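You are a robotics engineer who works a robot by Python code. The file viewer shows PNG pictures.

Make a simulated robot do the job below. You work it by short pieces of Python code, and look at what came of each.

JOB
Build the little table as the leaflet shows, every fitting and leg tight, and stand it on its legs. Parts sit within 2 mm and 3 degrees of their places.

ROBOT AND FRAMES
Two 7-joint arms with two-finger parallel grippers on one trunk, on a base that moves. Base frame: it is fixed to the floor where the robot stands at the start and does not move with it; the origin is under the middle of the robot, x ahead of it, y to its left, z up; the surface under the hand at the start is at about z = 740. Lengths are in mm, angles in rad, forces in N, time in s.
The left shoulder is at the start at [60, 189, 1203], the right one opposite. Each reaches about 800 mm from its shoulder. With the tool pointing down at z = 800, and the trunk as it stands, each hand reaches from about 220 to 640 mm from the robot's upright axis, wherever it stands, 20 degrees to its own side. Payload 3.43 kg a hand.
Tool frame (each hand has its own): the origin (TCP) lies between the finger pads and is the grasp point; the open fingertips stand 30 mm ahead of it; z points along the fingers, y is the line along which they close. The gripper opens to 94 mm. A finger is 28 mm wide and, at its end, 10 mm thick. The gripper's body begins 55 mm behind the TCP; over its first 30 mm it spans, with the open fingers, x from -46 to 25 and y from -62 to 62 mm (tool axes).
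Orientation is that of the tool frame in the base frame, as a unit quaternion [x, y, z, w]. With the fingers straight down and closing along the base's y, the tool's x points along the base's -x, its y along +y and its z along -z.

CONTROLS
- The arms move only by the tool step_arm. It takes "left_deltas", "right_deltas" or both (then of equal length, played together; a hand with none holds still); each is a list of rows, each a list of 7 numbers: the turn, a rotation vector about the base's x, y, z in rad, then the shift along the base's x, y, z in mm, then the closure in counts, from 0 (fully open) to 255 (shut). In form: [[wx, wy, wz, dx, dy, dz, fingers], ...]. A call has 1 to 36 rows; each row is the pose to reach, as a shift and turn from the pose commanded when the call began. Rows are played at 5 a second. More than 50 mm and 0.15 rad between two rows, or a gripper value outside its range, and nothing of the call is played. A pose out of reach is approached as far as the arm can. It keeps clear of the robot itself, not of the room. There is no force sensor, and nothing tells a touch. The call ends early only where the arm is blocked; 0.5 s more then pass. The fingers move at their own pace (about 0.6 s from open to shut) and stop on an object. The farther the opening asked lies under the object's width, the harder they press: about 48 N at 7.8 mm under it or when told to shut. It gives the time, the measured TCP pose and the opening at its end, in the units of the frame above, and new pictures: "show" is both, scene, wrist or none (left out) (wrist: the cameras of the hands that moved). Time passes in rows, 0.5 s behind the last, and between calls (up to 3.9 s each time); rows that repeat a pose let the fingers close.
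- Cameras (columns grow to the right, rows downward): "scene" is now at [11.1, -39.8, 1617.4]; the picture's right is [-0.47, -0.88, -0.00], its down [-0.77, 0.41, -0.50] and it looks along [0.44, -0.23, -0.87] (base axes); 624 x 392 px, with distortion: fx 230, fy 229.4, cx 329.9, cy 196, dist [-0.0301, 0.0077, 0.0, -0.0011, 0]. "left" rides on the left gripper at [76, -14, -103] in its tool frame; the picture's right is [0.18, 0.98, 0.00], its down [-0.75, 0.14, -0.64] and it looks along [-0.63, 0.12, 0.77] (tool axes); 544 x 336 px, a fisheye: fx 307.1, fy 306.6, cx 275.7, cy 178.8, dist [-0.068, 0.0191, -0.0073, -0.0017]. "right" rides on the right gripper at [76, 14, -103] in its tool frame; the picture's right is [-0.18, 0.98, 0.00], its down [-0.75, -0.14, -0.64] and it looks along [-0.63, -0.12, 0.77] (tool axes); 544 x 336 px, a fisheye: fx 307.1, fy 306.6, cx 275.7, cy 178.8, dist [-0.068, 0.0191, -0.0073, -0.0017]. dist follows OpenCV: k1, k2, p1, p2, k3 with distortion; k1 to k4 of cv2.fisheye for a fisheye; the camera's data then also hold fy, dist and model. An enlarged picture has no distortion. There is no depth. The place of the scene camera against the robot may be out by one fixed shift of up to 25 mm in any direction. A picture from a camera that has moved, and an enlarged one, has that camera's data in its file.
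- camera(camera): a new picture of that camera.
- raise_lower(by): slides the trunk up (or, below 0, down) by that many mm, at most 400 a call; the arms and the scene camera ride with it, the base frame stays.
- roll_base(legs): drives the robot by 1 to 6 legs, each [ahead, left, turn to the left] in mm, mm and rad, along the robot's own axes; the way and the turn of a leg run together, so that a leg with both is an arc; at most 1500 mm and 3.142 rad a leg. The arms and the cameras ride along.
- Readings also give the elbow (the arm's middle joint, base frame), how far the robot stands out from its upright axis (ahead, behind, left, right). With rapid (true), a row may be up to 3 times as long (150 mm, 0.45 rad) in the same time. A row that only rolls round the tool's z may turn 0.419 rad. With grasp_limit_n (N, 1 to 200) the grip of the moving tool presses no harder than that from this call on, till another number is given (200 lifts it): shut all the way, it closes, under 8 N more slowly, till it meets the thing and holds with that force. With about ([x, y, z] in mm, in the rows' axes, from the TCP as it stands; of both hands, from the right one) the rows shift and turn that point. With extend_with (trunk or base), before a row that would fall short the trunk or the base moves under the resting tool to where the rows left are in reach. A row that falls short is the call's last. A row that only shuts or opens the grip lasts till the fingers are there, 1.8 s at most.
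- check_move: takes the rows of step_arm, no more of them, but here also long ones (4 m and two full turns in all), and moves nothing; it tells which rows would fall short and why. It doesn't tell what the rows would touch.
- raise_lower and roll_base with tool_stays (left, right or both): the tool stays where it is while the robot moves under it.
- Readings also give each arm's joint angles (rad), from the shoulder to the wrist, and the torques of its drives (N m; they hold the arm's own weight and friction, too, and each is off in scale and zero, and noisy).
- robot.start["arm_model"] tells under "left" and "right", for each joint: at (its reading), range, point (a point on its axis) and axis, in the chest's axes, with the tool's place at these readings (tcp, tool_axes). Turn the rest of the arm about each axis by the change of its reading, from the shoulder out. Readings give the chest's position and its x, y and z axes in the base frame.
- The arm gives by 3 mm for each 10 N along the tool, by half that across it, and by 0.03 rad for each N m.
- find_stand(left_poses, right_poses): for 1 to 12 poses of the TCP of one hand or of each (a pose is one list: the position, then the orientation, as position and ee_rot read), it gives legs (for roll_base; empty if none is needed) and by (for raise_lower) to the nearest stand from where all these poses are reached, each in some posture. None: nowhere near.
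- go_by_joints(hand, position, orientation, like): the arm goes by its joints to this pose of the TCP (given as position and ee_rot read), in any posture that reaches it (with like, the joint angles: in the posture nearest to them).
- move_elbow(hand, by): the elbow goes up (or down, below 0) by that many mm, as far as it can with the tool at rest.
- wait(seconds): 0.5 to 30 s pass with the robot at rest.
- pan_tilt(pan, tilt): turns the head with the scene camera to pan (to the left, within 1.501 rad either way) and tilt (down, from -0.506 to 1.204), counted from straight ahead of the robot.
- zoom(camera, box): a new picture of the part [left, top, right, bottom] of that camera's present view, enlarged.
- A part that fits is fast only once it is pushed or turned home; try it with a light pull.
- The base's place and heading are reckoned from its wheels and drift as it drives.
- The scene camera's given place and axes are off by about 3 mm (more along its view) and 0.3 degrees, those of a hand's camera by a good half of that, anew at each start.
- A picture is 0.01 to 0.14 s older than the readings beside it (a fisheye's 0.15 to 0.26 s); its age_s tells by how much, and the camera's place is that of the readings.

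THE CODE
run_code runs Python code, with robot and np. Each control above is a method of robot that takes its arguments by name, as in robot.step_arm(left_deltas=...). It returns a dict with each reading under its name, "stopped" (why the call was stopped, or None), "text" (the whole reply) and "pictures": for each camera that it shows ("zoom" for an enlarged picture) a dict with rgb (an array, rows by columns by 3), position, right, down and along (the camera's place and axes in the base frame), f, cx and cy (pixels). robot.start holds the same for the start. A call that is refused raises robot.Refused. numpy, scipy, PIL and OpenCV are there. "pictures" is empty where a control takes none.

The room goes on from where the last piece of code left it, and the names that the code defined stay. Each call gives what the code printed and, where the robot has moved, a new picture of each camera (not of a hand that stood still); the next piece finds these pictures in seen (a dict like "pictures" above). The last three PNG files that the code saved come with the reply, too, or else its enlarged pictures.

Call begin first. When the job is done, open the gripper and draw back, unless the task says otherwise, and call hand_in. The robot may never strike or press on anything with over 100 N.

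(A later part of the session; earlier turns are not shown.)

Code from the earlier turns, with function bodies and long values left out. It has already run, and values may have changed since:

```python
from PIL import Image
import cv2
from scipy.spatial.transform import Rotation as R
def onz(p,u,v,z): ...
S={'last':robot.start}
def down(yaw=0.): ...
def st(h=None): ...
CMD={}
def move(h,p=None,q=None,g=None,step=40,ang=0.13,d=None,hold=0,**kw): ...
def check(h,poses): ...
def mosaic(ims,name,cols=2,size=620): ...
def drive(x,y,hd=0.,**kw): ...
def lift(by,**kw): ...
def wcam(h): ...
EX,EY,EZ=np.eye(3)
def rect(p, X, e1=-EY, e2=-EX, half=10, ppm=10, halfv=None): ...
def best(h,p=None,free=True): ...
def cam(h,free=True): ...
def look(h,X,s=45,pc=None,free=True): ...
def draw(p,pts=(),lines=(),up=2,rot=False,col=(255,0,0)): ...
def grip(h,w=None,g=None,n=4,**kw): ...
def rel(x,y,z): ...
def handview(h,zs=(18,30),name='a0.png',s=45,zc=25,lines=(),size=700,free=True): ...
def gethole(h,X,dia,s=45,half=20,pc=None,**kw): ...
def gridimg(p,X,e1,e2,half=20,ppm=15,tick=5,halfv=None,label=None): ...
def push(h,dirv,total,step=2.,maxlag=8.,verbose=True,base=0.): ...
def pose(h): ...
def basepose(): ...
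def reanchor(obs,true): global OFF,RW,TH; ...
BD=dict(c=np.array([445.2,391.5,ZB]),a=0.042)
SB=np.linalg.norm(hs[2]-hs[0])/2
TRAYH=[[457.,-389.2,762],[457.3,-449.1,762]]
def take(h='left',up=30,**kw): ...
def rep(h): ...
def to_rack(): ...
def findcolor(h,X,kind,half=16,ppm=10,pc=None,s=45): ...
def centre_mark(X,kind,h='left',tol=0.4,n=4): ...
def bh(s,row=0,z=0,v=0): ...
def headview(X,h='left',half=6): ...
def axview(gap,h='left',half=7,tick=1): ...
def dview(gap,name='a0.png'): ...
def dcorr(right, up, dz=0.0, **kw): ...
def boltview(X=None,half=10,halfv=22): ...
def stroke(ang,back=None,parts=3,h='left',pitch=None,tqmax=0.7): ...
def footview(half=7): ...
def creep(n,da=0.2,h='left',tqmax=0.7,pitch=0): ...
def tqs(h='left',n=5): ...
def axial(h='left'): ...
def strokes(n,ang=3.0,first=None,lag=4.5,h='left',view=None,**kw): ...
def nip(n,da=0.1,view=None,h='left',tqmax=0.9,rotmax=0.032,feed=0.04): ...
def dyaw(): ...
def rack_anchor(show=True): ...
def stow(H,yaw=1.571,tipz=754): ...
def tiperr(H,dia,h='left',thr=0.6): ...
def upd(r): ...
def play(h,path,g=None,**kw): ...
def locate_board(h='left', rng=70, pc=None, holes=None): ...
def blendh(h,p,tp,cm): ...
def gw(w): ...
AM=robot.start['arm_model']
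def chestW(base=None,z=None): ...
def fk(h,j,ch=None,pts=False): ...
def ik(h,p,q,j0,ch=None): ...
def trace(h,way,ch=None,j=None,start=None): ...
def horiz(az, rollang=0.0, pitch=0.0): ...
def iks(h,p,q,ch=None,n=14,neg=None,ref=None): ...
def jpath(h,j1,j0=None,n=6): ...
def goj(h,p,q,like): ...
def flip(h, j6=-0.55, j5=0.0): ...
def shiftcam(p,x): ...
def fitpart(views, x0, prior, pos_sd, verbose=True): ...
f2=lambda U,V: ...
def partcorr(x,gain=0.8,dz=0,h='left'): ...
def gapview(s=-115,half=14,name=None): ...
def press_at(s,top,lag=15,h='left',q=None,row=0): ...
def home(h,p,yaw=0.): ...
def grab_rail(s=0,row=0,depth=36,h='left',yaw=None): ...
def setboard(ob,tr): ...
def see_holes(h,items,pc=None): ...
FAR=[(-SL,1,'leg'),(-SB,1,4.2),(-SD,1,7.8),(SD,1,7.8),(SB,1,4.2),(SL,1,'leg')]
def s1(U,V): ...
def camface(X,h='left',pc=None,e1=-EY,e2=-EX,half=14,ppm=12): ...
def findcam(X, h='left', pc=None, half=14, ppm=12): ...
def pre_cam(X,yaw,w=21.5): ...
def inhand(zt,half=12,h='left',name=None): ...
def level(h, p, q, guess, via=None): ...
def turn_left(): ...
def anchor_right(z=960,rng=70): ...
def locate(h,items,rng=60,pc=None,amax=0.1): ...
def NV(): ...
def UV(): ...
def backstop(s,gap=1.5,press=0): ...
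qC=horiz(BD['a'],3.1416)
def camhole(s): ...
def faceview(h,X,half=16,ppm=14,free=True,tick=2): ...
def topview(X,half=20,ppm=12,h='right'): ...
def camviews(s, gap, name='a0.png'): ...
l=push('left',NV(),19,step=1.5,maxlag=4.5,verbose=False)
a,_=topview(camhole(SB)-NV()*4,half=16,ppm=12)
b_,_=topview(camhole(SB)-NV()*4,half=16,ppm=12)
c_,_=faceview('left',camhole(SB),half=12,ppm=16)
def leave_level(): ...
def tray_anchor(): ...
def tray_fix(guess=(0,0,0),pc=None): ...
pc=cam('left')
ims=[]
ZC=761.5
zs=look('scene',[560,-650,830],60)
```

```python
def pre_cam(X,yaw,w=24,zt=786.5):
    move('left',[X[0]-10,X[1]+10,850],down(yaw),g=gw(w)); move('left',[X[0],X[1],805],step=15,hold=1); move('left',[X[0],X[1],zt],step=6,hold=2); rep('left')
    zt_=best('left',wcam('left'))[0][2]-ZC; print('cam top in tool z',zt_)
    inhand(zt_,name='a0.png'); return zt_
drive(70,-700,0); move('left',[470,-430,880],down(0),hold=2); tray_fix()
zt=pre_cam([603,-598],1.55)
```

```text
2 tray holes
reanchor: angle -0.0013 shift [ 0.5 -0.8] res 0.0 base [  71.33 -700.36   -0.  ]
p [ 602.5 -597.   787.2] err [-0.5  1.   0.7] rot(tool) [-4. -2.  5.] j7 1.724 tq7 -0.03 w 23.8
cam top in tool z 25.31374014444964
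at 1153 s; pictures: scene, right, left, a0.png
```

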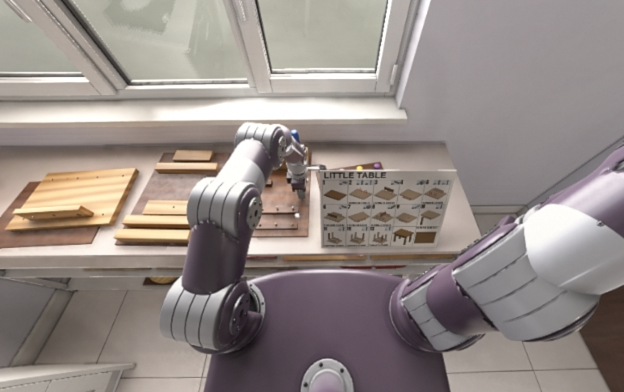

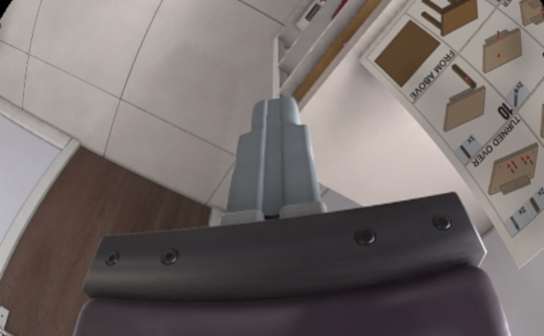

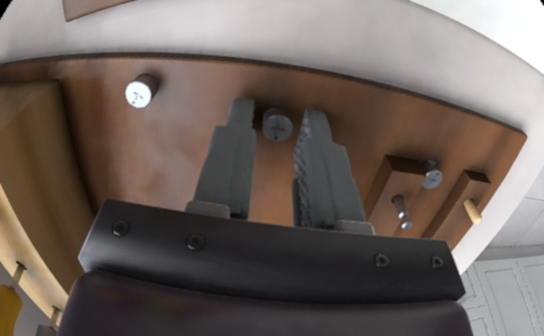

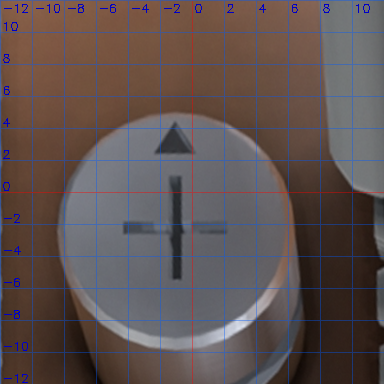

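```python
move('left',d=CMD['left'][1].apply([1.7,0.4,0]),hold=1)
take(); a=inhand(25)
def to_level(Yr,roll_=-2.5,z=1055,zc=950):
    turn_left()
    move('left',rel(380,60,zc+10),down(basepose()[2]-1.9))
    level('left',[230,130,zc-10],horiz(0.3,roll_),[-0.6,1.0,0.5,1.4,-0.8,-1.4,roll_],via=[([80,170,zc],horiz(1.1,max(roll_,-2.0),0.2))])
    drive(60,-130,basepose()[2])
    move('right',[670,270,930],down(0.1),g=0,hold=2)
    ob,tr=locate('right',FARV); reanchor(ob,tr)
    move('right',[600,200,1000],down(0.1)); move('left',d=[0,0,40])
    drive(110,Yr,1.571); lift(z-S['last']['chest position'][2])
    move('right',[680,270,900],down(0.1),hold=2)
    ob,tr=locate('right',FARV,rng=25,amax=0.04); reanchor(ob,tr)
FARV=FAR
move('left',[520,-480,950],down(0.5)); move('left',rel(400,200,950),down(-0.6))
to_level(-160)
backstop(-SB)
way=[(camhole(-SB)-NV()*130+[0,0,40],horiz(BD['a'],-2.9)),(camhole(-SB)-NV()*(37.5+8)+[0,0,-1],qC)]
print(check('left',way))
for p,q in way: move('left',p,q,hold=2)
st()
CAMXY=[0.5,0.35]; CAMZ=37.5
camviews(-SB,8); Image.fromarray(a).save('a1.png')
```

```text
width 12.5
flip to [  5. 221. 960.] [-0.38  0.28  0.87  2.03 -0.   -1.1  -1.52] 0.0
every row is in reach
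[-0.686, 0.707, 1.014, 1.412, -0.557, -1.56, -2.494]
coarse 210 -0.058 [ 19.5 -26.    0. ] 6 fine
reanchor: angle 0.0417 shift [-19.6  25.6] res 0.86 base [  53.93 -128.22    1.59]
NOTE: ['right hand out of reach, approached as far as the arm can: row 3 (row 3: joint 3, 6 at its end (1 is at the shoulder); short by 20.0 mm and 0.017 rad)']
(resync)
coarse 210 -0.016 [0. 1. 0.] 6 fine
reanchor: angle 0.0004 shift [ 0.3 -2. ] res 0.61 base [ 116.38 -163.92    1.57]
every row is in reach
left p [443.3 226.4 794.5] x [0.0, -0.001, 1.0] z [0.998, 0.063, -0.0] grip 12.5 j [-0.78, 1.297, 0.644, 0.714, -0.791, -1.215, -2.805]
right p [521.7 233.4 801.4] x [-0.998, -0.066, -0.001] z [0.001, 0.004, -1.0] grip 0.1 j [0.578, 0.646, 0.426, 1.62, 0.003, 0.443, 0.925]
base [116.378, -163.924, 1.569] chest z 1064.7 out [451.0, 262.0, 279.0, 462.0] t 1195.3 stopped None
at 1195 s; pictures: scene, right, left, n.png, a0.png, a1.png
```

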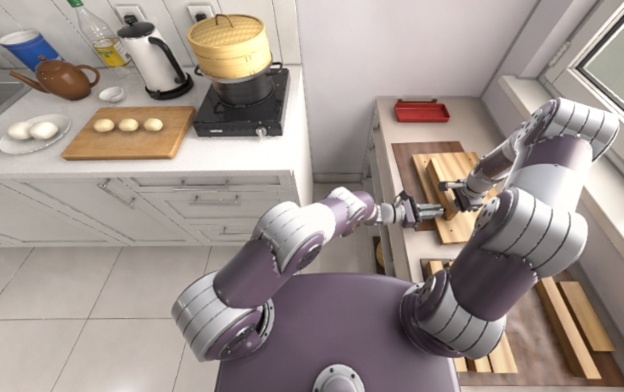

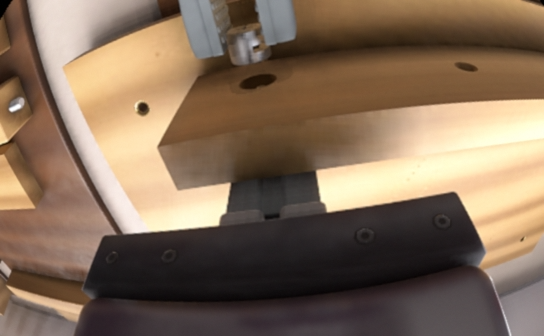

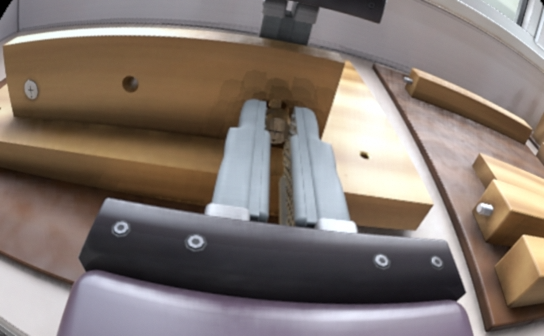

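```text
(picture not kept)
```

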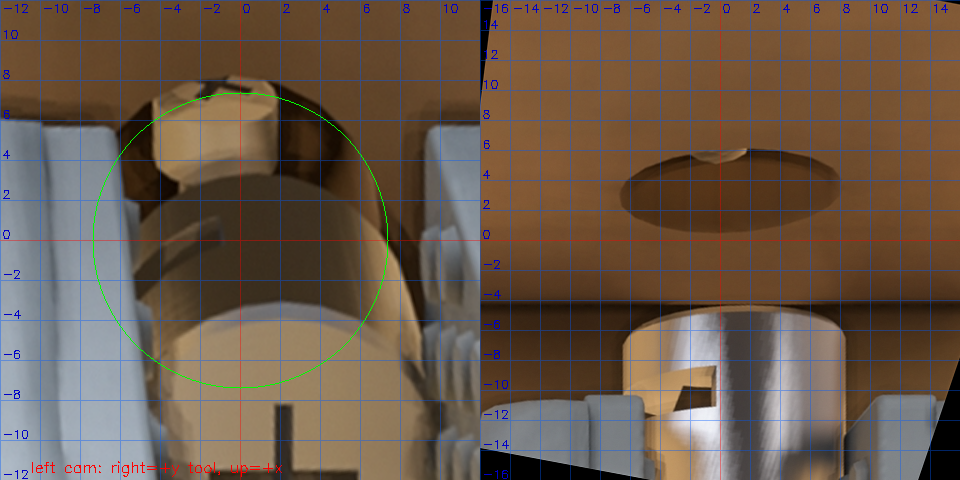

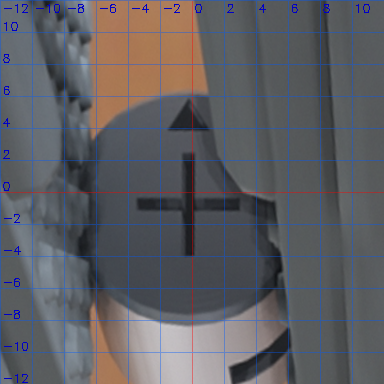

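```python
import inspect
print(pose('left'),pose('right'))
print(CMD)
```

```text
zoom (cam, box, name=None, up=1)
ray (p, u, v)
onz (p, u, v, z)
proj (p, X)
s1 (U, V)
toW (P, th=None)
upd (r)
W (P)
B (P)
pose (h)
basepose ()
camW (p)
down (yaw=0.0)
st (h=None)
drive (x, y, hd=0.0, **kw)
sync (h=None)
interp (p0, q0, p1, q1, step=40, ang=0.13, rollstep=None)
mkrows (h, path, grips, ref=None)
play (h, path, g=None, **kw)
move (h, p=None, q=None, g=None, step=40, ang=0.13, d=None, hold=0, **kw)
check (h, poses)
lookq (zdir, xhint=(0, 0, -1))
zsave (cam, box, name, up=2, rot=True)
mosaic (ims, name, cols=2, size=620)
zc (cam, u, v, s=40)
lift (by, **kw)
sv (U, V, n=1088, up=2)
wcam (h)
zat (cam, X, s=45, pc=None)
crop (p, X, r=60)
least_squares (fun, x0, jac='2-point', bounds=(-inf, inf), method='trf', ftol=1e-08, xtol=1e-08, gtol=1e-08, x_scale=None, loss='linear', f_scale=1.0, diff_step=None, tr_solver=None, tr_options=None, jac_sparsity=None, max_nfev=None, verbose=0, args=(), kwargs=None, callback=None, workers=None)
rect (p, X, e1=array([-0., -1., -0.]), e2=array([-1., -0., -0.]), half=10, ppm=10, halfv=None)
fitcirc (P)
findhole (p, X, dia, e1=array([-0., -1., -0.]), e2=array([-1., -0., -0.]), half=12, ppm=10, thr=0.72, tol=0.25)
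nocam (p)
collect (h, poses, holes, obs)
corr (p, x)
ba (obs, holes, verbose=True)
withpose (p, tp, tq, h='left')
near (tp)
tri (views)
T2 (pa, a, pb_, b_)
blank ()
blend (p, tp, cm, w)
best (h, p=None, free=True)
setcam (h, p, tp, tq)
toolcam (h, p)
cam (h, free=True)
look (h, X, s=45, pc=None, free=True)
T (h, v, pc=None)
draw (p, pts=(), lines=(), up=2, rot=False, col=(255, 0, 0))
grip (h, w=None, g=None, n=4, **kw)
rel (x, y, z)
TT (*vs)
circle (C, r, n=(0, 0, 1), k=32)
handview (h, zs=(18, 30), name='a0.png', s=45, zc=25, lines=(), size=700, free=True)
gethole (h, X, dia, s=45, half=20, pc=None, **kw)
side (X, s=45, name='a1.png', size=700, pts=(), lines=(), h='right')
gridimg (p, X, e1, e2, half=20, ppm=15, tick=5, halfv=None, label=None)
onplane (p, uv, X, n)
two (hR, Hd, dz=6, half=10, name='a0.png', size=400)
push (h, dirv, total, step=2.0, maxlag=8.0, verbose=True, base=0.0)
WP (P)
reanchor (obs, true)
bh (s, row=0, z=0, v=0)
park_right ()
side_right (X, z=835, dx=0, dy=140, ymax=260)
carry ()
findtop (h, X, dia, half=10, pc=None, ppm=10, ch=2)
pick_dowel (X)
at_board (s, dia, others)
hover (s, dia, tipz, gap=10)
yerr (s, others, h='left', free=True)
one (hR, dz=6, half=10, name='a0.png', size=400)
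seat_dowel (Hd, hR)
at_tray (look_at=(470, -430, 860))
pre_bolt (X, ztcp=804)
take (h='left', up=30, **kw)
roll (h, ang, about=(0, 0, 0), d=(0, 0, 0), step=0.13, hold=0, **kw)
rep (h)
centre_on (X, dia, bias=(0, 0), h='left', tol=0.45, n=5, **kw)
rhole (Hd, dia)
start_bolt (hR, gap=5)
start_turn (hR)
to_rack ()
findcolor (h, X, kind, half=16, ppm=10, pc=None, s=45)
tilt_to (q, zdir)
centre_mark (X, kind, h='left', tol=0.4, n=4)
from_rack ()
findleg (h, X, half=14, pc=None, ppm=10)
setdrv (tip, top, rollang=0.0)
d2t (P, qd)
dcur (h='left')
dmove (P=None, qd=None, d=None, h='left', **kw)
droll (ang, feed=0.0, h='left', step=0.14, hold=0, **kw)
headview (X, h='left', half=6)
axview (gap, h='left', half=7, tick=1)
dview (gap, name='a0.png')
dcorr (right, up, dz=0.0, **kw)
boltview (X=None, half=10, halfv=22)
stroke (ang, back=None, parts=3, h='left', pitch=None, tqmax=0.7)
footview (half=7)
creep (n, da=0.2, h='left', tqmax=0.7, pitch=0)
tqs (h='left', n=5)
axial (h='left')
strokes (n, ang=3.0, first=None, lag=4.5, h='left', view=None, **kw)
nip (n, da=0.1, view=None, h='left', tqmax=0.9, rotmax=0.032, feed=0.04)
dyaw ()
rack_anchor (show=True)
stow (H, yaw=1.571, tipz=754)
tiperr (H, dia, h='left', thr=0.6)
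_play (h, path, g=None, show='none', **kw)
locate_board (h='left', rng=70, pc=None, holes=None)
blendh (h, p, tp, cm)
gw (w)
chestW (base=None, z=None)
fk (h, j, ch=None, pts=False)
ik (h, p, q, j0, ch=None)
trace (h, way, ch=None, j=None, start=None)
horiz (az, rollang=0.0, pitch=0.0)
iks (h, p, q, ch=None, n=14, neg=None, ref=None)
jpath (h, j1, j0=None, n=6)
goj (h, p, q, like)
flip (h, j6=-0.55, j5=0.0)
shiftcam (p, x)
fitpart (views, x0, prior, pos_sd, verbose=True)
f2 (U, V)
partcorr (x, gain=0.8, dz=0, h='left')
gapview (s=-115, half=14, name=None)
press_at (s, top, lag=15, h='left', q=None, row=0)
home (h, p, yaw=0.0)
grab_rail (s=0, row=0, depth=36, h='left', yaw=None)
setboard (ob, tr)
see_holes (h, items, pc=None)
camface (X, h='left', pc=None, e1=array([-0., -1., -0.]), e2=array([-1., -0., -0.]), half=14, ppm=12)
findcam (X, h='left', pc=None, half=14, ppm=12)
pre_cam (X, yaw, w=24, zt=786.5)
inhand (zt, half=12, h='left', name=None)
level (h, p, q, guess, via=None)
turn_left ()
anchor_right (z=960, rng=70)
locate (h, items, rng=60, pc=None, amax=0.1)
NV ()
UV ()
backstop (s, gap=1.5, press=0)
camhole (s)
faceview (h, X, half=16, ppm=14, free=True, tick=2)
topview (X, half=20, ppm=12, h='right')
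leave_level ()
tray_anchor ()
tray_fix (guess=(0, 0, 0), pc=None)
to_level (Yr, roll_=-2.5, z=1055, zc=950)
(array([443.27, 226.4 , 794.5 ]), Rotation.from_matrix(array([[ 0.  ,  0.06,  1.  ],
                            [-0.  , -1.  ,  0.06],
                            [ 1.  , -0.  , -0.  ]]))) (array([521.68, 233.43, 801.4 ]), Rotation.from_matrix(array([[-1.  , -0.07,  0.  ],
                            [-0.07,  1.  ,  0.  ],
                            [-0.  ,  0.  , -1.  ]])))
{'left': (array([444.87, 226.52, 794.2 ]), Rotation.from_matrix(array([[-0.  ,  0.07,  1.  ],
                            [ 0.  , -1.  ,  0.07],
                            [ 1.  ,  0.  , -0.  ]]))), 'right': (array([523.7 , 231.66, 802.7 ]), Rotation.from_matrix(array([[-1.  , -0.07, -0.  ],
                            [-0.07,  1.  ,  0.  ],
                            [ 0.  ,  0.  , -1.  ]])))}
at 1195 s; pictures: none, as the robot has not moved
```

```python
move('left',d=NV()*7.5+UV()*0.4,step=4,hold=2)
camviews(-SB,2.0)
rep('left')
```

```text
p [451.3 226.6 792. ] err [-1.  -0.8 -2.2] rot(tool) [-5. -0.  1.] j7 -2.789 tq7 0.01 w 12.5
at 1196 s; pictures: scene, left, a0.png
```

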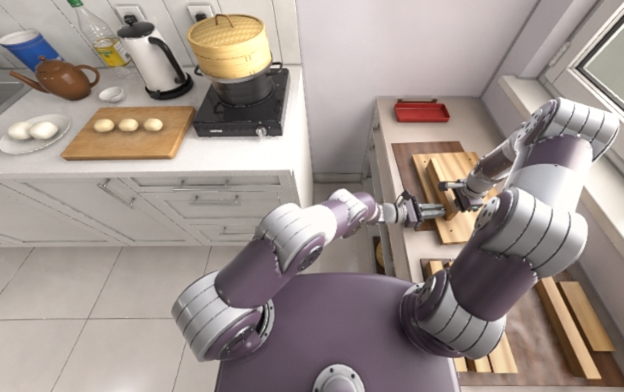

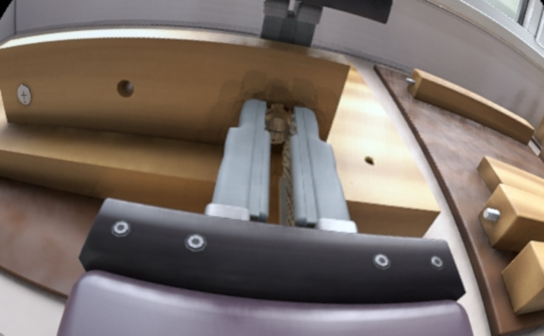

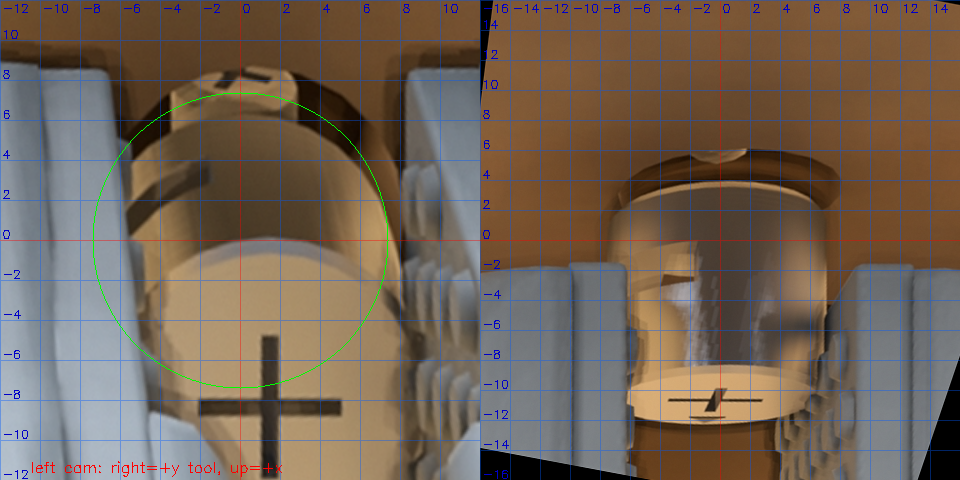

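```python
move('left',d=NV()*1.0+EZ*0.9,step=4,hold=2)
camviews(-SB,1.0)
rep('left')
```

```text
p [451.9 228.4 794.3] err [-1.4  0.9 -0.8] rot(tool) [-2. -0.  1.] j7 -2.789 tq7 -0.02 w 12.5
at 1197 s; pictures: scene, a0.png
```

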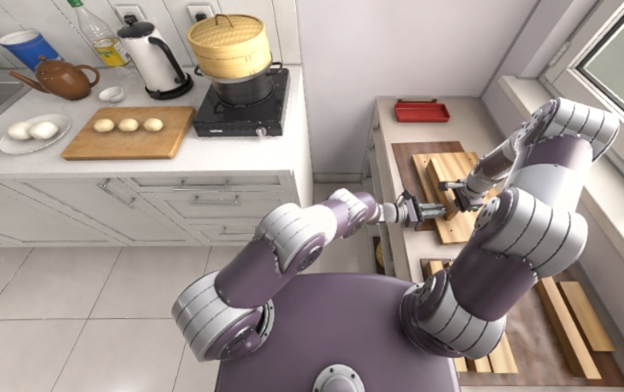

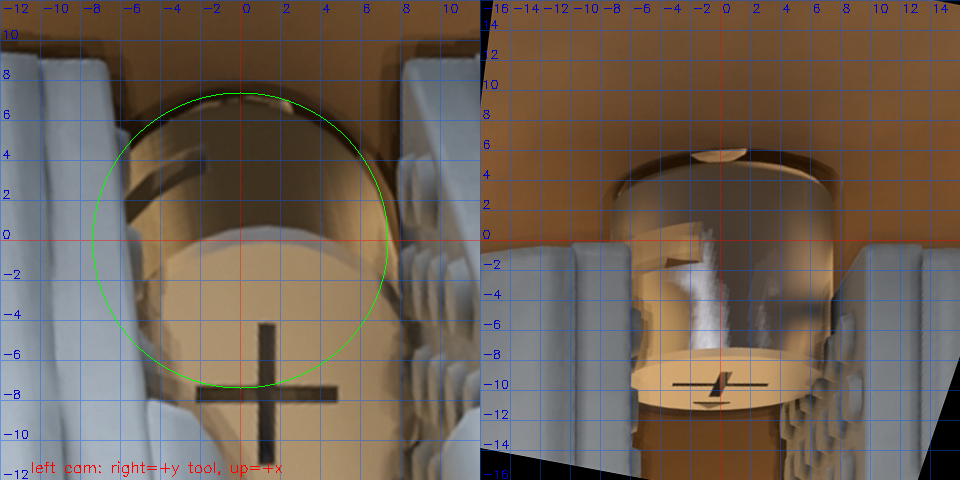

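```python
l=push('left',NV(),9,step=1.5,maxlag=4.0)
camviews(-SB,-6.0)
```

```text
cmd [454.8 227.6 795.1] lag 0.1 err [-0.1 -0.1 -0.6] rot [ 1.  2. -1.] tq [-0.79, -13.96, -10.64, -3.52] 12.5
cmd [456.3 227.7 795.1] lag 1.2 err [-1.1 -1.3 -1.5] rot [ 1.  2. -1.] tq [-1.03, -14.14, -10.97, -4.22] 12.5
cmd [457.8 227.8 795.1] lag 0.6 err [-0.6 -0.5 -0.8] rot [ 1.  5. -0.] tq [-1.31, -14.5, -11.7, -4.18] 12.5
cmd [459.3 227.9 795.1] lag 0.1 err [-0.1  0.4 -1.3] rot [ 2.  4. -3.] tq [-1.26, -15.08, -11.9, -4.54] 12.5
cmd [460.8 228.  795.1] lag 1.1 err [-1.1 -0.6 -1.3] rot [ 2.  2. -0.] tq [-1.63, -14.8, -11.69, -4.79] 12.5
cmd [462.3 228.1 795.1] lag 2.6 err [-2.6 -0.7 -1.3] rot [1. 2. 1.] tq [-3.06, -15.47, -12.82, -5.07] 12.5
at 1200 s; pictures: scene, left, a0.png
```

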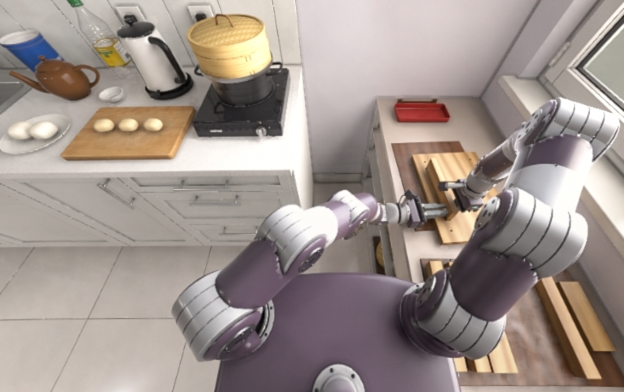

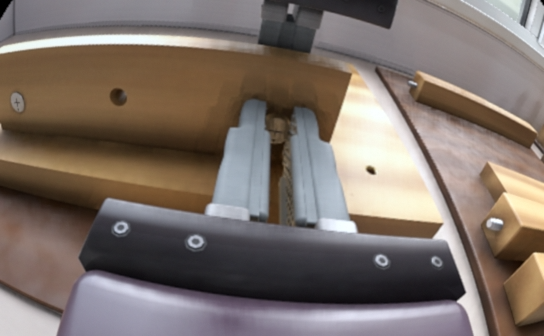

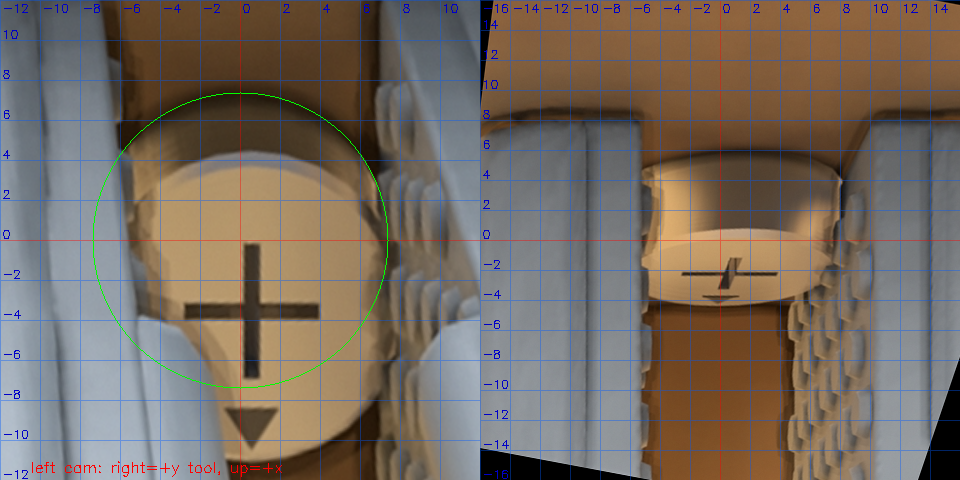

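```python
move('left',d=-NV()*1.7); grip('left',19.5); move('left',d=-NV()*13,step=5)
grip('left',g=255)
l=push('left',NV(),19,step=1.5,maxlag=4.5)
move('left',d=-NV()*25,step=8,hold=1)
a,z=faceview('left',camhole(-SB)); b_,z2=topview(camhole(-SB)-NV()*4,half=16,ppm=14)
mosaic([a,b_],'a0.png',2,480)
```

```text
cmd [449.1 227.2 795.1] lag -0.4 err [ 0.5 -1.4 -0.2] rot [0. 3. 2.] tq [-0.52, -13.22, -9.69, -3.37] 0.1
cmd [450.6 227.3 795.1] lag -0.4 err [ 0.4 -0.2 -0.5] rot [-0.  1. -0.] tq [-0.52, -13.38, -9.94, -3.41] 0.1
cmd [452.  227.4 795.1] lag -0.9 err [ 0.9 -0.3 -0.8] rot [ 0.  3. -2.] tq [-0.47, -13.78, -9.69, -3.29] 0.1
cmd [453.5 227.5 795.1] lag -0.5 err [ 0.6 -0.7  0.3] rot [ 1.  2. -1.] tq [-0.3, -12.86, -10.22, -3.61] 0.1
cmd [454.9 227.6 795.1] lag -0.5 err [0.4 0.8 0.6] rot [-0.  4. -1.] tq [-1.06, -13.67, -9.6, -3.56] 0.1
cmd [456.4 227.7 795.1] lag 0.4 err [-0.5  0.6  0.7] rot [1. 2. 1.] tq [-1.34, -13.1, -9.99, -3.67] 0.1
cmd [457.8 227.8 795.1] lag 1.5 err [-1.5 -0.2 -0.4] rot [ 1.  2. -1.] tq [-1.14, -13.49, -9.66, -3.22] 0.1
cmd [459.3 227.9 795.1] lag 0.7 err [-0.7 -0.2  0.2] rot [1. 2. 1.] tq [-1.09, -13.29, -9.64, -3.35] 0.1
cmd [460.8 228.  795.1] lag 1.3 err [-1.3 -0.6  0. ] rot [ 1.  2. -1.] tq [-0.64, -13.01, -10.42, -3.87] 0.1
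cmd [462.2 228.1 795.1] lag 2.6 err [-2.6 -0.7  0. ] rot [0. 0. 0.] tq [-3.75, -13.4, -11.13, -4.16] 0.1
cmd [463.7 228.2 795.1] lag 4.1 err [-4.  -0.8  0. ] rot [ 0. -1. -0.] tq [-4.78, -13.24, -11.53, -4.45] 0.1
cmd [465.1 228.2 795.1] lag 5.5 err [-5.4 -0.9 -0.1] rot [ 1. -3.  3.] tq [-5.45, -13.61, -11.7, -4.41] 0.1
at 1211 s; pictures: scene, left, a0.png
```

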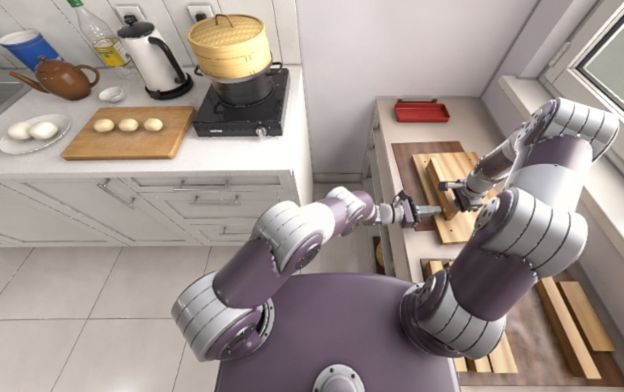

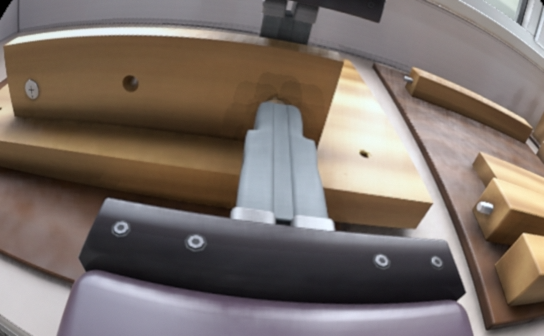

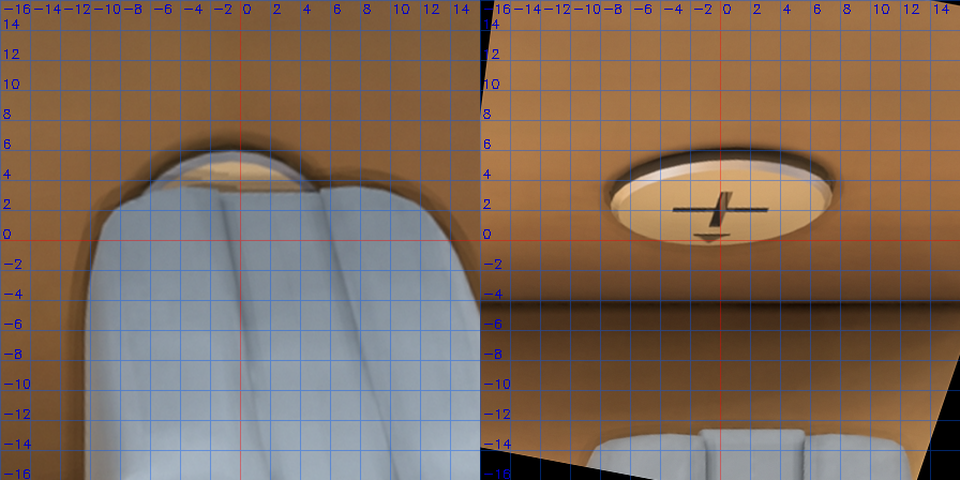

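```python
print(np.array(AM['left']['range']).round(2))
j=np.array(S['last']['left_joint angles']); print(j)
print(np.round(fk('left',j,None,True)[2]))
for s,Yr in ((SB,-20),(SB,-80),(-SB,-160),(-SB,-80)):
    for ro in (np.pi,-2.0,-1.0,0):
        q=horiz(BD['a'],ro); p=camhole(s)-NV()*160
        ch=chestW(np.array([110,Yr,1.571]),1065)
        jj,e=ik('left',p,q,np.r_[j[:6],j[6]+((ro+np.pi)%(2*np.pi))],ch)
        pts=fk('left',jj,ch,True)[2]
        print(round(s),Yr,round(ro,1),jj.round(2),round(e,1),'elbow',pts[3].round(0),'wrist',pts[5].round(0),pts[6].round(0))
pc=cam('scene'); 
for z in (850,900):
    print(z,[onz(pc,u,v,z).round(0) for u,v in ((300,68),(308,170),(150,175))])
```

```text
[[-2.25  2.25]
 [-0.31  2.71]
 [-0.45  1.66]
 [ 0.03  2.57]
 [-2.86  2.86]
 [-2.01  0.96]
 [-3.    3.  ]]
[-0.78  1.28  0.67  0.72 -0.79 -1.22 -2.81]
[[ -75. -105.  965.]
 [ -75. -105. 1065.]
 [  31.    4. 1110.]
 [ 126.  101. 1020.]
 [ 175.  151.  959.]
 [ 234.  211.  796.]
 [ 304.  216.  795.]]
85 -20 3.1 [-0.53  1.12  0.83  0.9  -1.   -1.41 -2.89] 0.0 elbow [  58.  279. 1044.] wrist [115. 376. 795.] [185. 381. 795.]
85 -20 -2.0 [-0.53  1.12  0.83  0.9  -1.   -1.41 -1.75] 0.0 elbow [  58.  279. 1044.] wrist [115. 376. 795.] [185. 381. 795.]
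85 -20 -1.0 [-0.53  1.12  0.83  0.9  -1.   -1.41 -0.75] 0.0 elbow [  58.  279. 1044.] wrist [115. 376. 795.] [185. 381. 795.]
85 -20 0 [-0.53  1.12  0.83  0.9  -1.   -1.41  0.25] 0.0 elbow [  58.  279. 1044.] wrist [115. 376. 795.] [185. 381. 795.]
85 -80 3.1 [-0.46  1.29  0.65  0.73 -1.1  -1.34 -2.72] 0.0 elbow [  46.  238. 1020.] wrist [115. 376. 795.] [185. 381. 795.]
85 -80 -2.0 [-0.46  1.29  0.65  0.73 -1.1  -1.34 -1.58] 0.0 elbow [  46.  238. 1020.] wrist [115. 376. 795.] [185. 381. 795.]
85 -80 -1.0 [-0.46  1.29  0.65  0.73 -1.1  -1.34 -0.58] 0.0 elbow [  46.  238. 1020.] wrist [115. 376. 795.] [185. 381. 795.]
85 -80 0 [-0.46  1.29  0.65  0.73 -1.1  -1.34  0.42] 0.0 elbow [  46.  238. 1020.] wrist [115. 376. 795.] [185. 381. 795.]
-85 -160 3.1 [-0.59  1.07  0.89  0.95 -0.93 -1.43 -2.96] 0.0 elbow [  72.  126. 1050.] wrist [126. 206. 795.] [196. 210. 795.]
-85 -160 -2.0 [-0.59  1.07  0.89  0.95 -0.93 -1.43 -1.81] 0.0 elbow [  72.  126. 1050.] wrist [126. 206. 795.] [196. 210. 795.]
-85 -160 -1.0 [-0.59  1.07  0.89  0.95 -0.93 -1.43 -0.81] 0.0 elbow [  72.  126. 1050.] wrist [126. 206. 795.] [196. 210. 795.]
-85 -160 0 [-0.59  1.07  0.89  0.95 -0.93 -1.43  0.19] 0.0 elbow [  72.  126. 1050.] wrist [126. 206. 795.] [196. 210. 795.]
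-85 -80 3.1 [-0.74  0.79  1.42  0.72 -0.78 -1.43 -3.  ] 0.0 elbow [  67.  141. 1053.] wrist [126. 206. 795.] [196. 210. 795.]
-85 -80 -2.0 [-0.74  0.94  1.03  1.12 -0.77 -1.54 -1.97] 0.0 elbow [  95.  172. 1064.] wrist [126. 206. 795.] [196. 210. 795.]
-85 -80 -1.0 [-0.74  0.94  1.03  1.12 -0.77 -1.54 -0.97] 0.0 elbow [  95.  172. 1064.] wrist [126. 206. 795.] [196. 210. 795.]
-85 -80 0 [-0.74  0.94  1.03  1.12 -0.77 -1.54  0.03] 0.0 elbow [  95.  172. 1064.] wrist [126. 206. 795.] [196. 210. 795.]
850 [array([ -39., 1053.,  850.]), array([ 38., 376., 850.]), array([-520.,  355.,  850.])]
900 [array([-27., 959., 900.]), array([ 44., 335., 900.]), array([-469.,  316.,  900.])]
at 1211 s; pictures: none, as the robot has not moved
```

```python
move('left',d=-NV()*60+EZ*20)
move('right',d=NV()*8); move('right',d=[0,0,110])
q=down(BD['a']+1.571)
move('right',bh(0,z=150),q,g=gw(60),hold=2)
z=look('right',bh(0,z=60),120)
im=gridimg(z,bh(0,z=60),-UV(),-NV(),40,8,5); Image.fromarray(im).save('a0.png'); st('right')
```

```text
right p [492.8 316.6 920.7] x [0.064, -0.998, -0.001] z [-0.002, 0.001, -1.0] grip 60.1 j [0.424, 0.602, 0.239, 1.428, 0.002, 0.871, -0.487]
at 1217 s; pictures: scene, right, left, a0.png
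```

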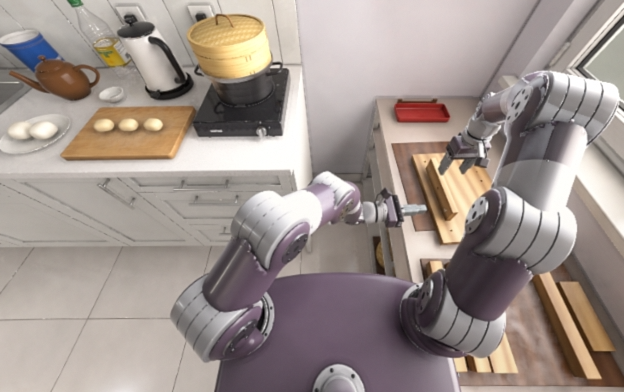

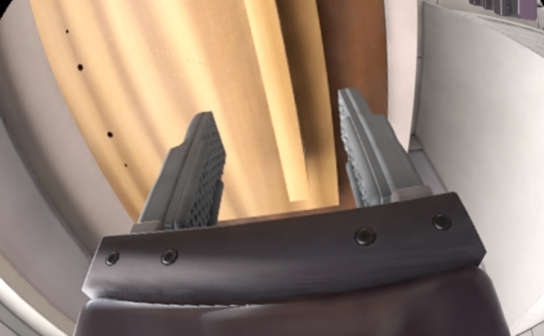

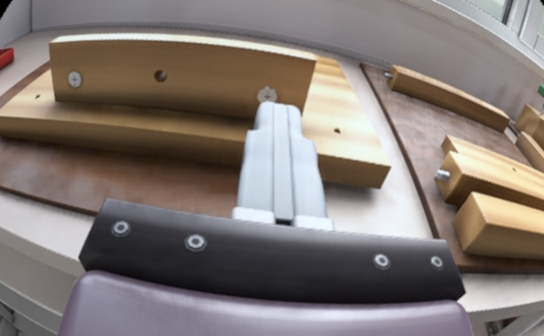

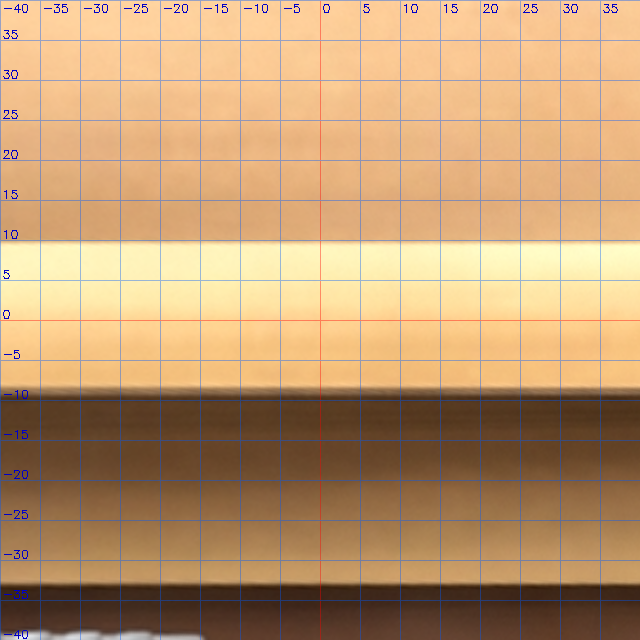

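```python
grab_rail(h='right')
p0,q0=CMD['right']; tgt=np.array([550.4,318,p0[2]]); da=0.2-BD['a']
for t in (0.33,0.66,1.0):
    r=move('right',p0+(tgt-p0)*t,R.from_euler('z',da*t)*q0,step=6,ang=0.03); rep('right')
    if r['stopped']: break
```

```text
width 22.1
p [492.7 317.3 824.2] err [-1.   1.9 -1. ] rot(tool) [-4. -0. -1.] j7 -0.494 tq7 -0.06 w 22.1
p [510.1 316.4 824.2] err [-2.3  0.2 -1. ] rot(tool) [-7.  0. 11.] j7 -0.564 tq7 -0.29 w 22.2
p [528.  316.6 824.2] err [-3.2 -0.5 -1. ] rot(tool) [-8.  5.  9.] j7 -0.641 tq7 -0.31 w 22.2
p [546.7 319.5 823.8] err [-3.7  1.5 -1.4] rot(tool) [-9. -1. 11.] j7 -0.721 tq7 -0.09 w 22.2
at 1225 s; pictures: scene, right, left
```

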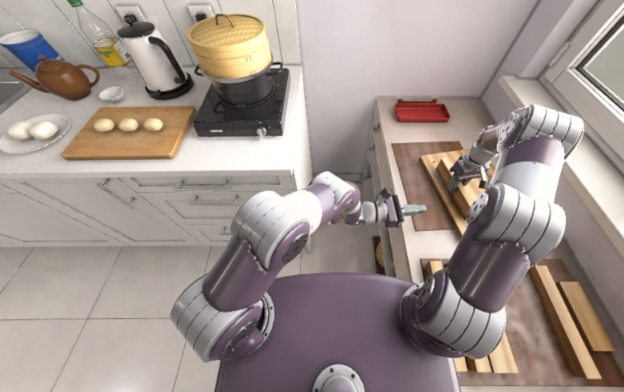

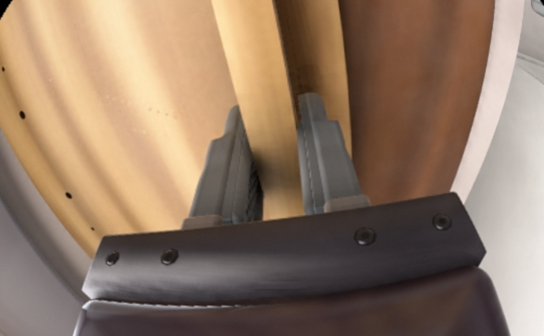

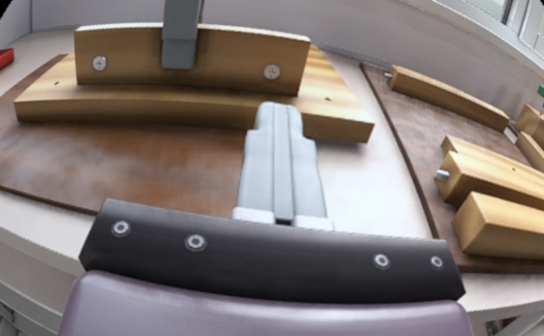

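```python
move('right',d=[-2,0,0]); grip('right',50); move('right',d=[0,0,100])
BD['c']=np.array([547.,318.,BD['c'][2]]); BD['a']=0.19
move('right',bh(0,1,z=130)+[-10,-30,0],down(0.2),g=0,hold=2)
ob,tr=locate('right',FARV,rng=25,amax=0.05); setboard(ob,tr)
st()
```

```text
NOTE: ['right hand out of reach, approached as far as the arm can: row 2 (row 2: joint 6 at its end (1 is at the shoulder); short by 7.0 mm and 0.052 rad)']
(resync)
coarse 140 -0.014 [ 3.  -3.5  0. ] 4 fine
board [547.3 316.8 771.2] 0.1839 res 0.47
left p [380.6 220.1 814.4] x [0.002, -0.001, 1.0] z [0.998, 0.064, -0.002] grip 0.1 j [-0.681, 1.084, 0.836, 0.89, -0.855, -1.347, -2.896]
right p [568.4 320.3 922.8] x [0.009, -1.0, -0.0] z [0.0, 0.0, -1.0] grip 94.0 j [0.562, 0.756, 0.18, 1.243, 0.002, 0.96, -0.569]
base [116.378, -163.924, 1.569] chest z 1073.2 out [537.0, 262.0, 279.0, 518.0] t 1228.8 stopped None
at 1229 s; pictures: scene, right, left, n.png
```

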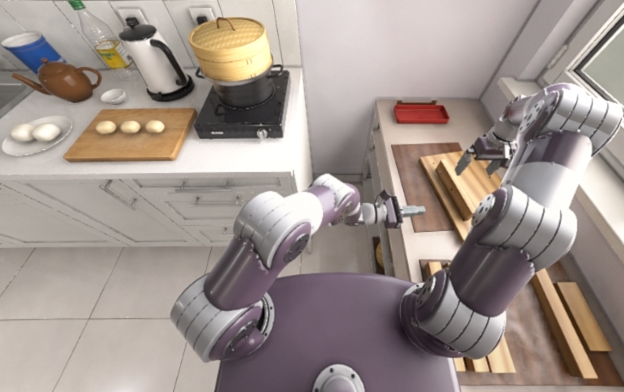

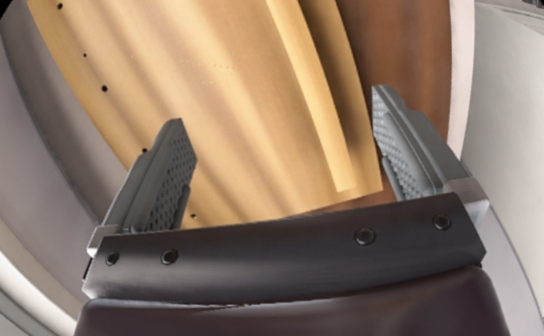

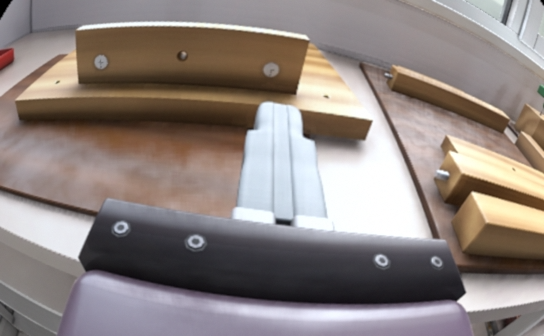

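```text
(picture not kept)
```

```python
def leave_level(up=130,back=90):
    move('right',d=NV()*8); move('right',d=[0,0,up],g=255)
    P=CMD['left'][0]; move('left',P-NV()*back+[0,0,30]); 
    lift(1140-S['last']['chest position'][2])
    move('right',rel(200,-420,1000),down(basepose()[2]-0.8))
    drive(30,-220,basepose()[2])
    move('left',rel(350,-100,960),horiz(0.5,-2.3)); move('left',rel(420,30,960),horiz(1.2,-1.5,0.3))
    home('left',rel(400,200,960),yaw=basepose()[2])
    drive(30,-220,0)
leave_level(up=10,back=10)
lift(1200-S['last']['chest position'][2])
grip('left',g=0)
to_rack()
pc=rack_anchor(); st()
```

```text
left [0.03, 0.309, 0.459, 1.887, -0.007, 0.487, -0.019]
left p [ 737.2 -498.  1076.4] x [-1.0, -0.004, -0.0] z [0.0, 0.0, -1.0] grip 93.7 j [1.442, 0.531, 0.253, 1.464, 0.0, 0.894, 0.131]
right p [-322.6 -578.7 1054.9] x [0.718, 0.696, 0.0] z [-0.001, 0.002, -1.0] grip 0.2 j [1.051, 0.047, 0.454, 2.147, -0.003, 0.492, -0.244]
base [103.03, -379.532, -1.574] chest z 1199.0 out [265.0, 246.0, 681.0, 479.0] t 1264.7 stopped None
at 1265 s; pictures: scene, right, left, a0.png
```

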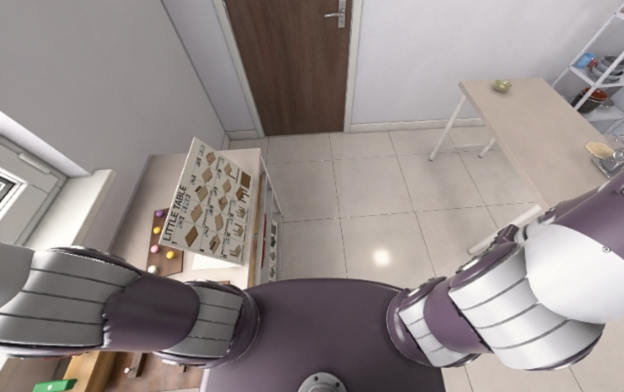

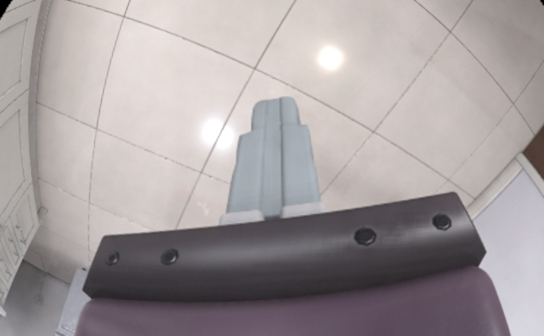

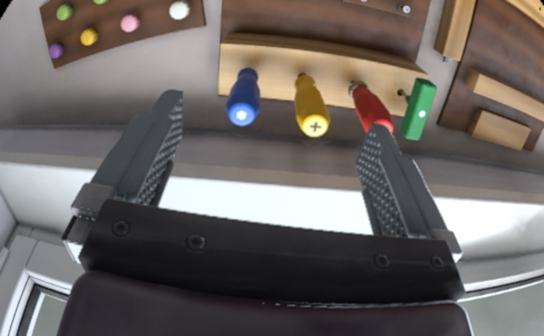

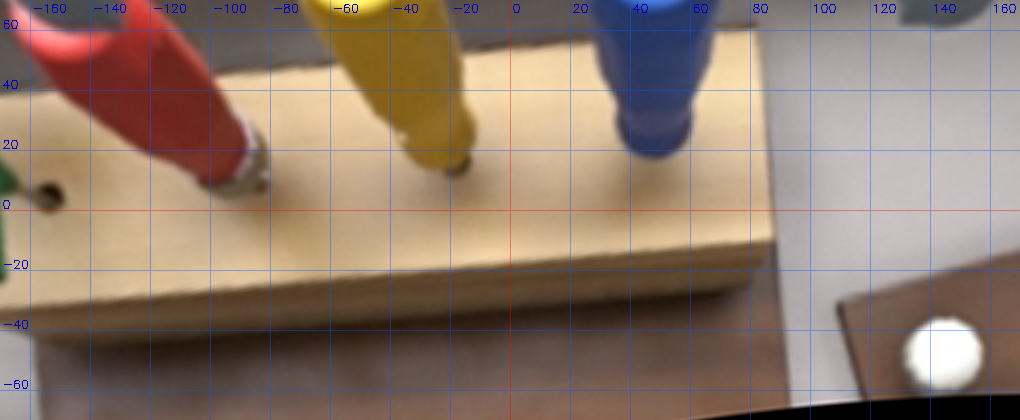

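```python
reanchor([[774.5,-321],[785,-457]],[[768.3,-375.5],[769.9,-512.2]])
move('left',[760,-443,1075],down(0),hold=2)
pc=cam('left')
a=gridimg(pc,[770,-475,819],-EY,-EX,170,3,20,halfv=70)
b_=gridimg(look('left',[770,-443,945],60,pc),[770,-443,945],-EY,-EX,25,10,5)
Image.fromarray(a).save('a0.png'); Image.fromarray(b_).save('a1.png')
print(findcolor('left',np.array([770,-441,945.]),'cross',pc=pc), findcolor('left',np.array([770,-509.7,945.8]),'cross',pc=pc),findcolor('left',np.array([768.3,-375.5,885.6]),'white',pc=pc))
```

```text
reanchor: angle -0.0653 shift [-10.7 -54.9] res 0.15 base [  94.44 -390.21   -1.64]
(None, None) (array([ 770.33, -508.94,  945.8 ]), np.float64(0.021650520000037938)) (array([ 764.03, -371.08,  885.6 ]), np.float64(0.31757789222182925))
at 1266 s; pictures: scene, left, a0.png, a1.png
```

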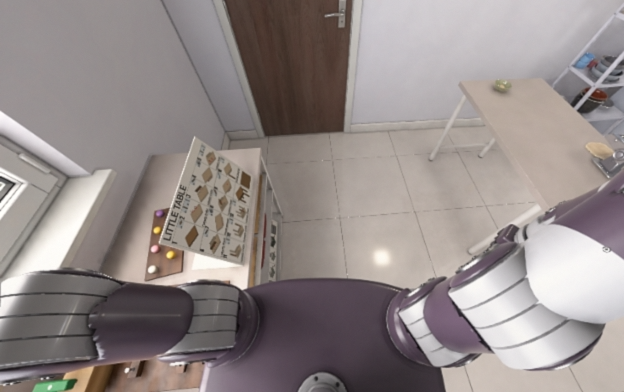

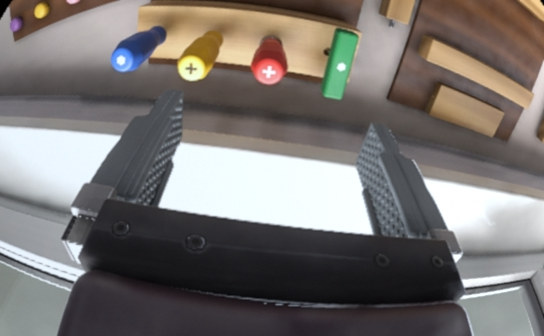

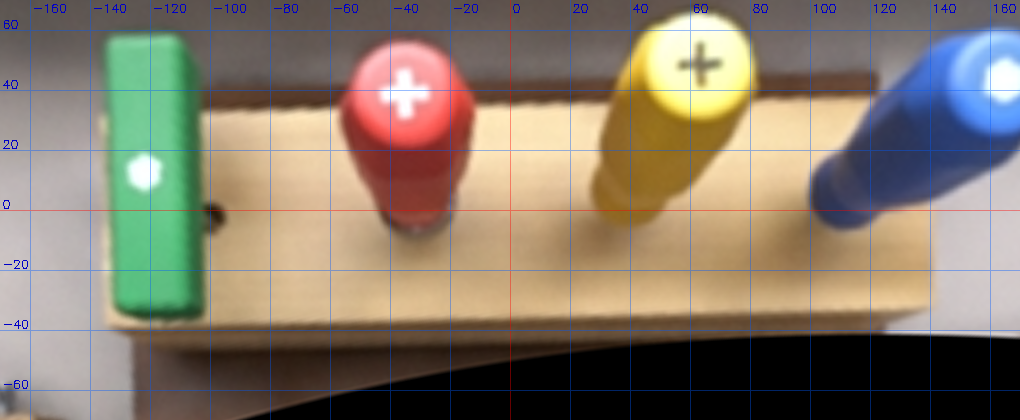

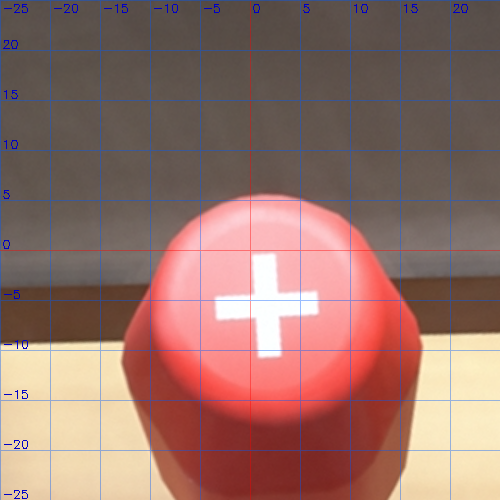

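```python
BT=findcolor('left',np.array([766,-578,945.]),'white',pc=pc)[0]; print('blue',BT)
GT=np.array([764.0,-371.1,885.6]); YT=np.array([770.2,-509.3,945.8])
move('left',[765,-444.7,1000],down(1.571+0.05),g=gw(50),hold=2)
centre_mark(np.array([764.5,-444.7,945.]),'white')
move('left',d=[3.5,0.6,-70],step=15,hold=1)
a=Image.fromarray(cam('left')['rgb']); a.save('a0.png'); rep('left')
```

```text
blue [ 767.15 -575.38  945.  ]
centre err [1.44 0.52] ang 0.066
centre err [1.44 0.34] ang 0.064
centre err [0.11 0.07] ang 0.065
p [ 769.2 -443.7  929.8] err [-1.9 -0.4 -0.2] rot(tool) [-5.  4.  1.] j7 1.574 tq7 -0.02 w 49.8
at 1272 s; pictures: scene, left, a0.png
```

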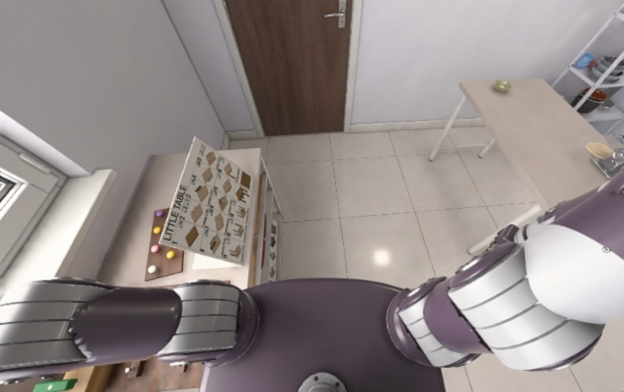

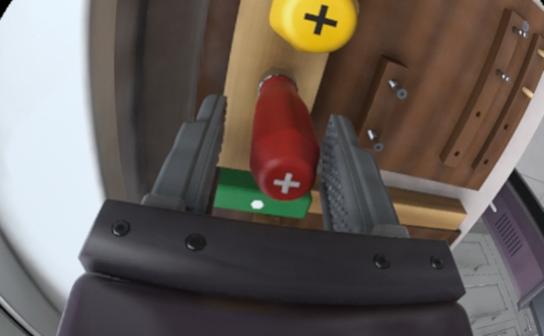

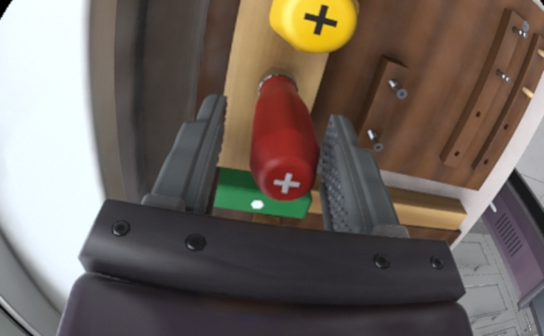

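```python
move('left',d=[-1.0,0,-31],step=8,hold=1); rep('left')
w=grip('left',g=255,n=6); rep('left')
move('left',d=[0,0,30],step=8); rep('left')
move('left',d=[0,0,190],step=20); rep('left')
handview('left',zs=(145,),s=45,zc=140)
```

```text
p [ 767.3 -444.1  899.9] err [-2.8 -0.7  0.9] rot(tool) [-2.  3.  1.] j7 1.576 tq7 -0.02 w 49.8
p [ 769.5 -442.9  899.8] err [-0.6  0.4  0.8] rot(tool) [-5.  4.  1.] j7 1.574 tq7 -0.04 w 26.8
p [ 768.1 -442.6  929.7] err [-2.   0.7  0.7] rot(tool) [-5.  4.  1.] j7 1.573 tq7 -0.07 w 26.8
NOTE: ['left hand out of reach, approached as far as the arm can: row 8 (row 8: joint 6 at its end (1 is at the shoulder); short by 10.0 mm and 0.0 rad)']
(resync)
p [ 767.4 -443.4 1071.8] err [0. 0. 0.] rot(tool) [0. 0. 0.] j7 1.576 tq7 -0.03 w 26.8
at 1278 s; pictures: scene, left, a0.png
```

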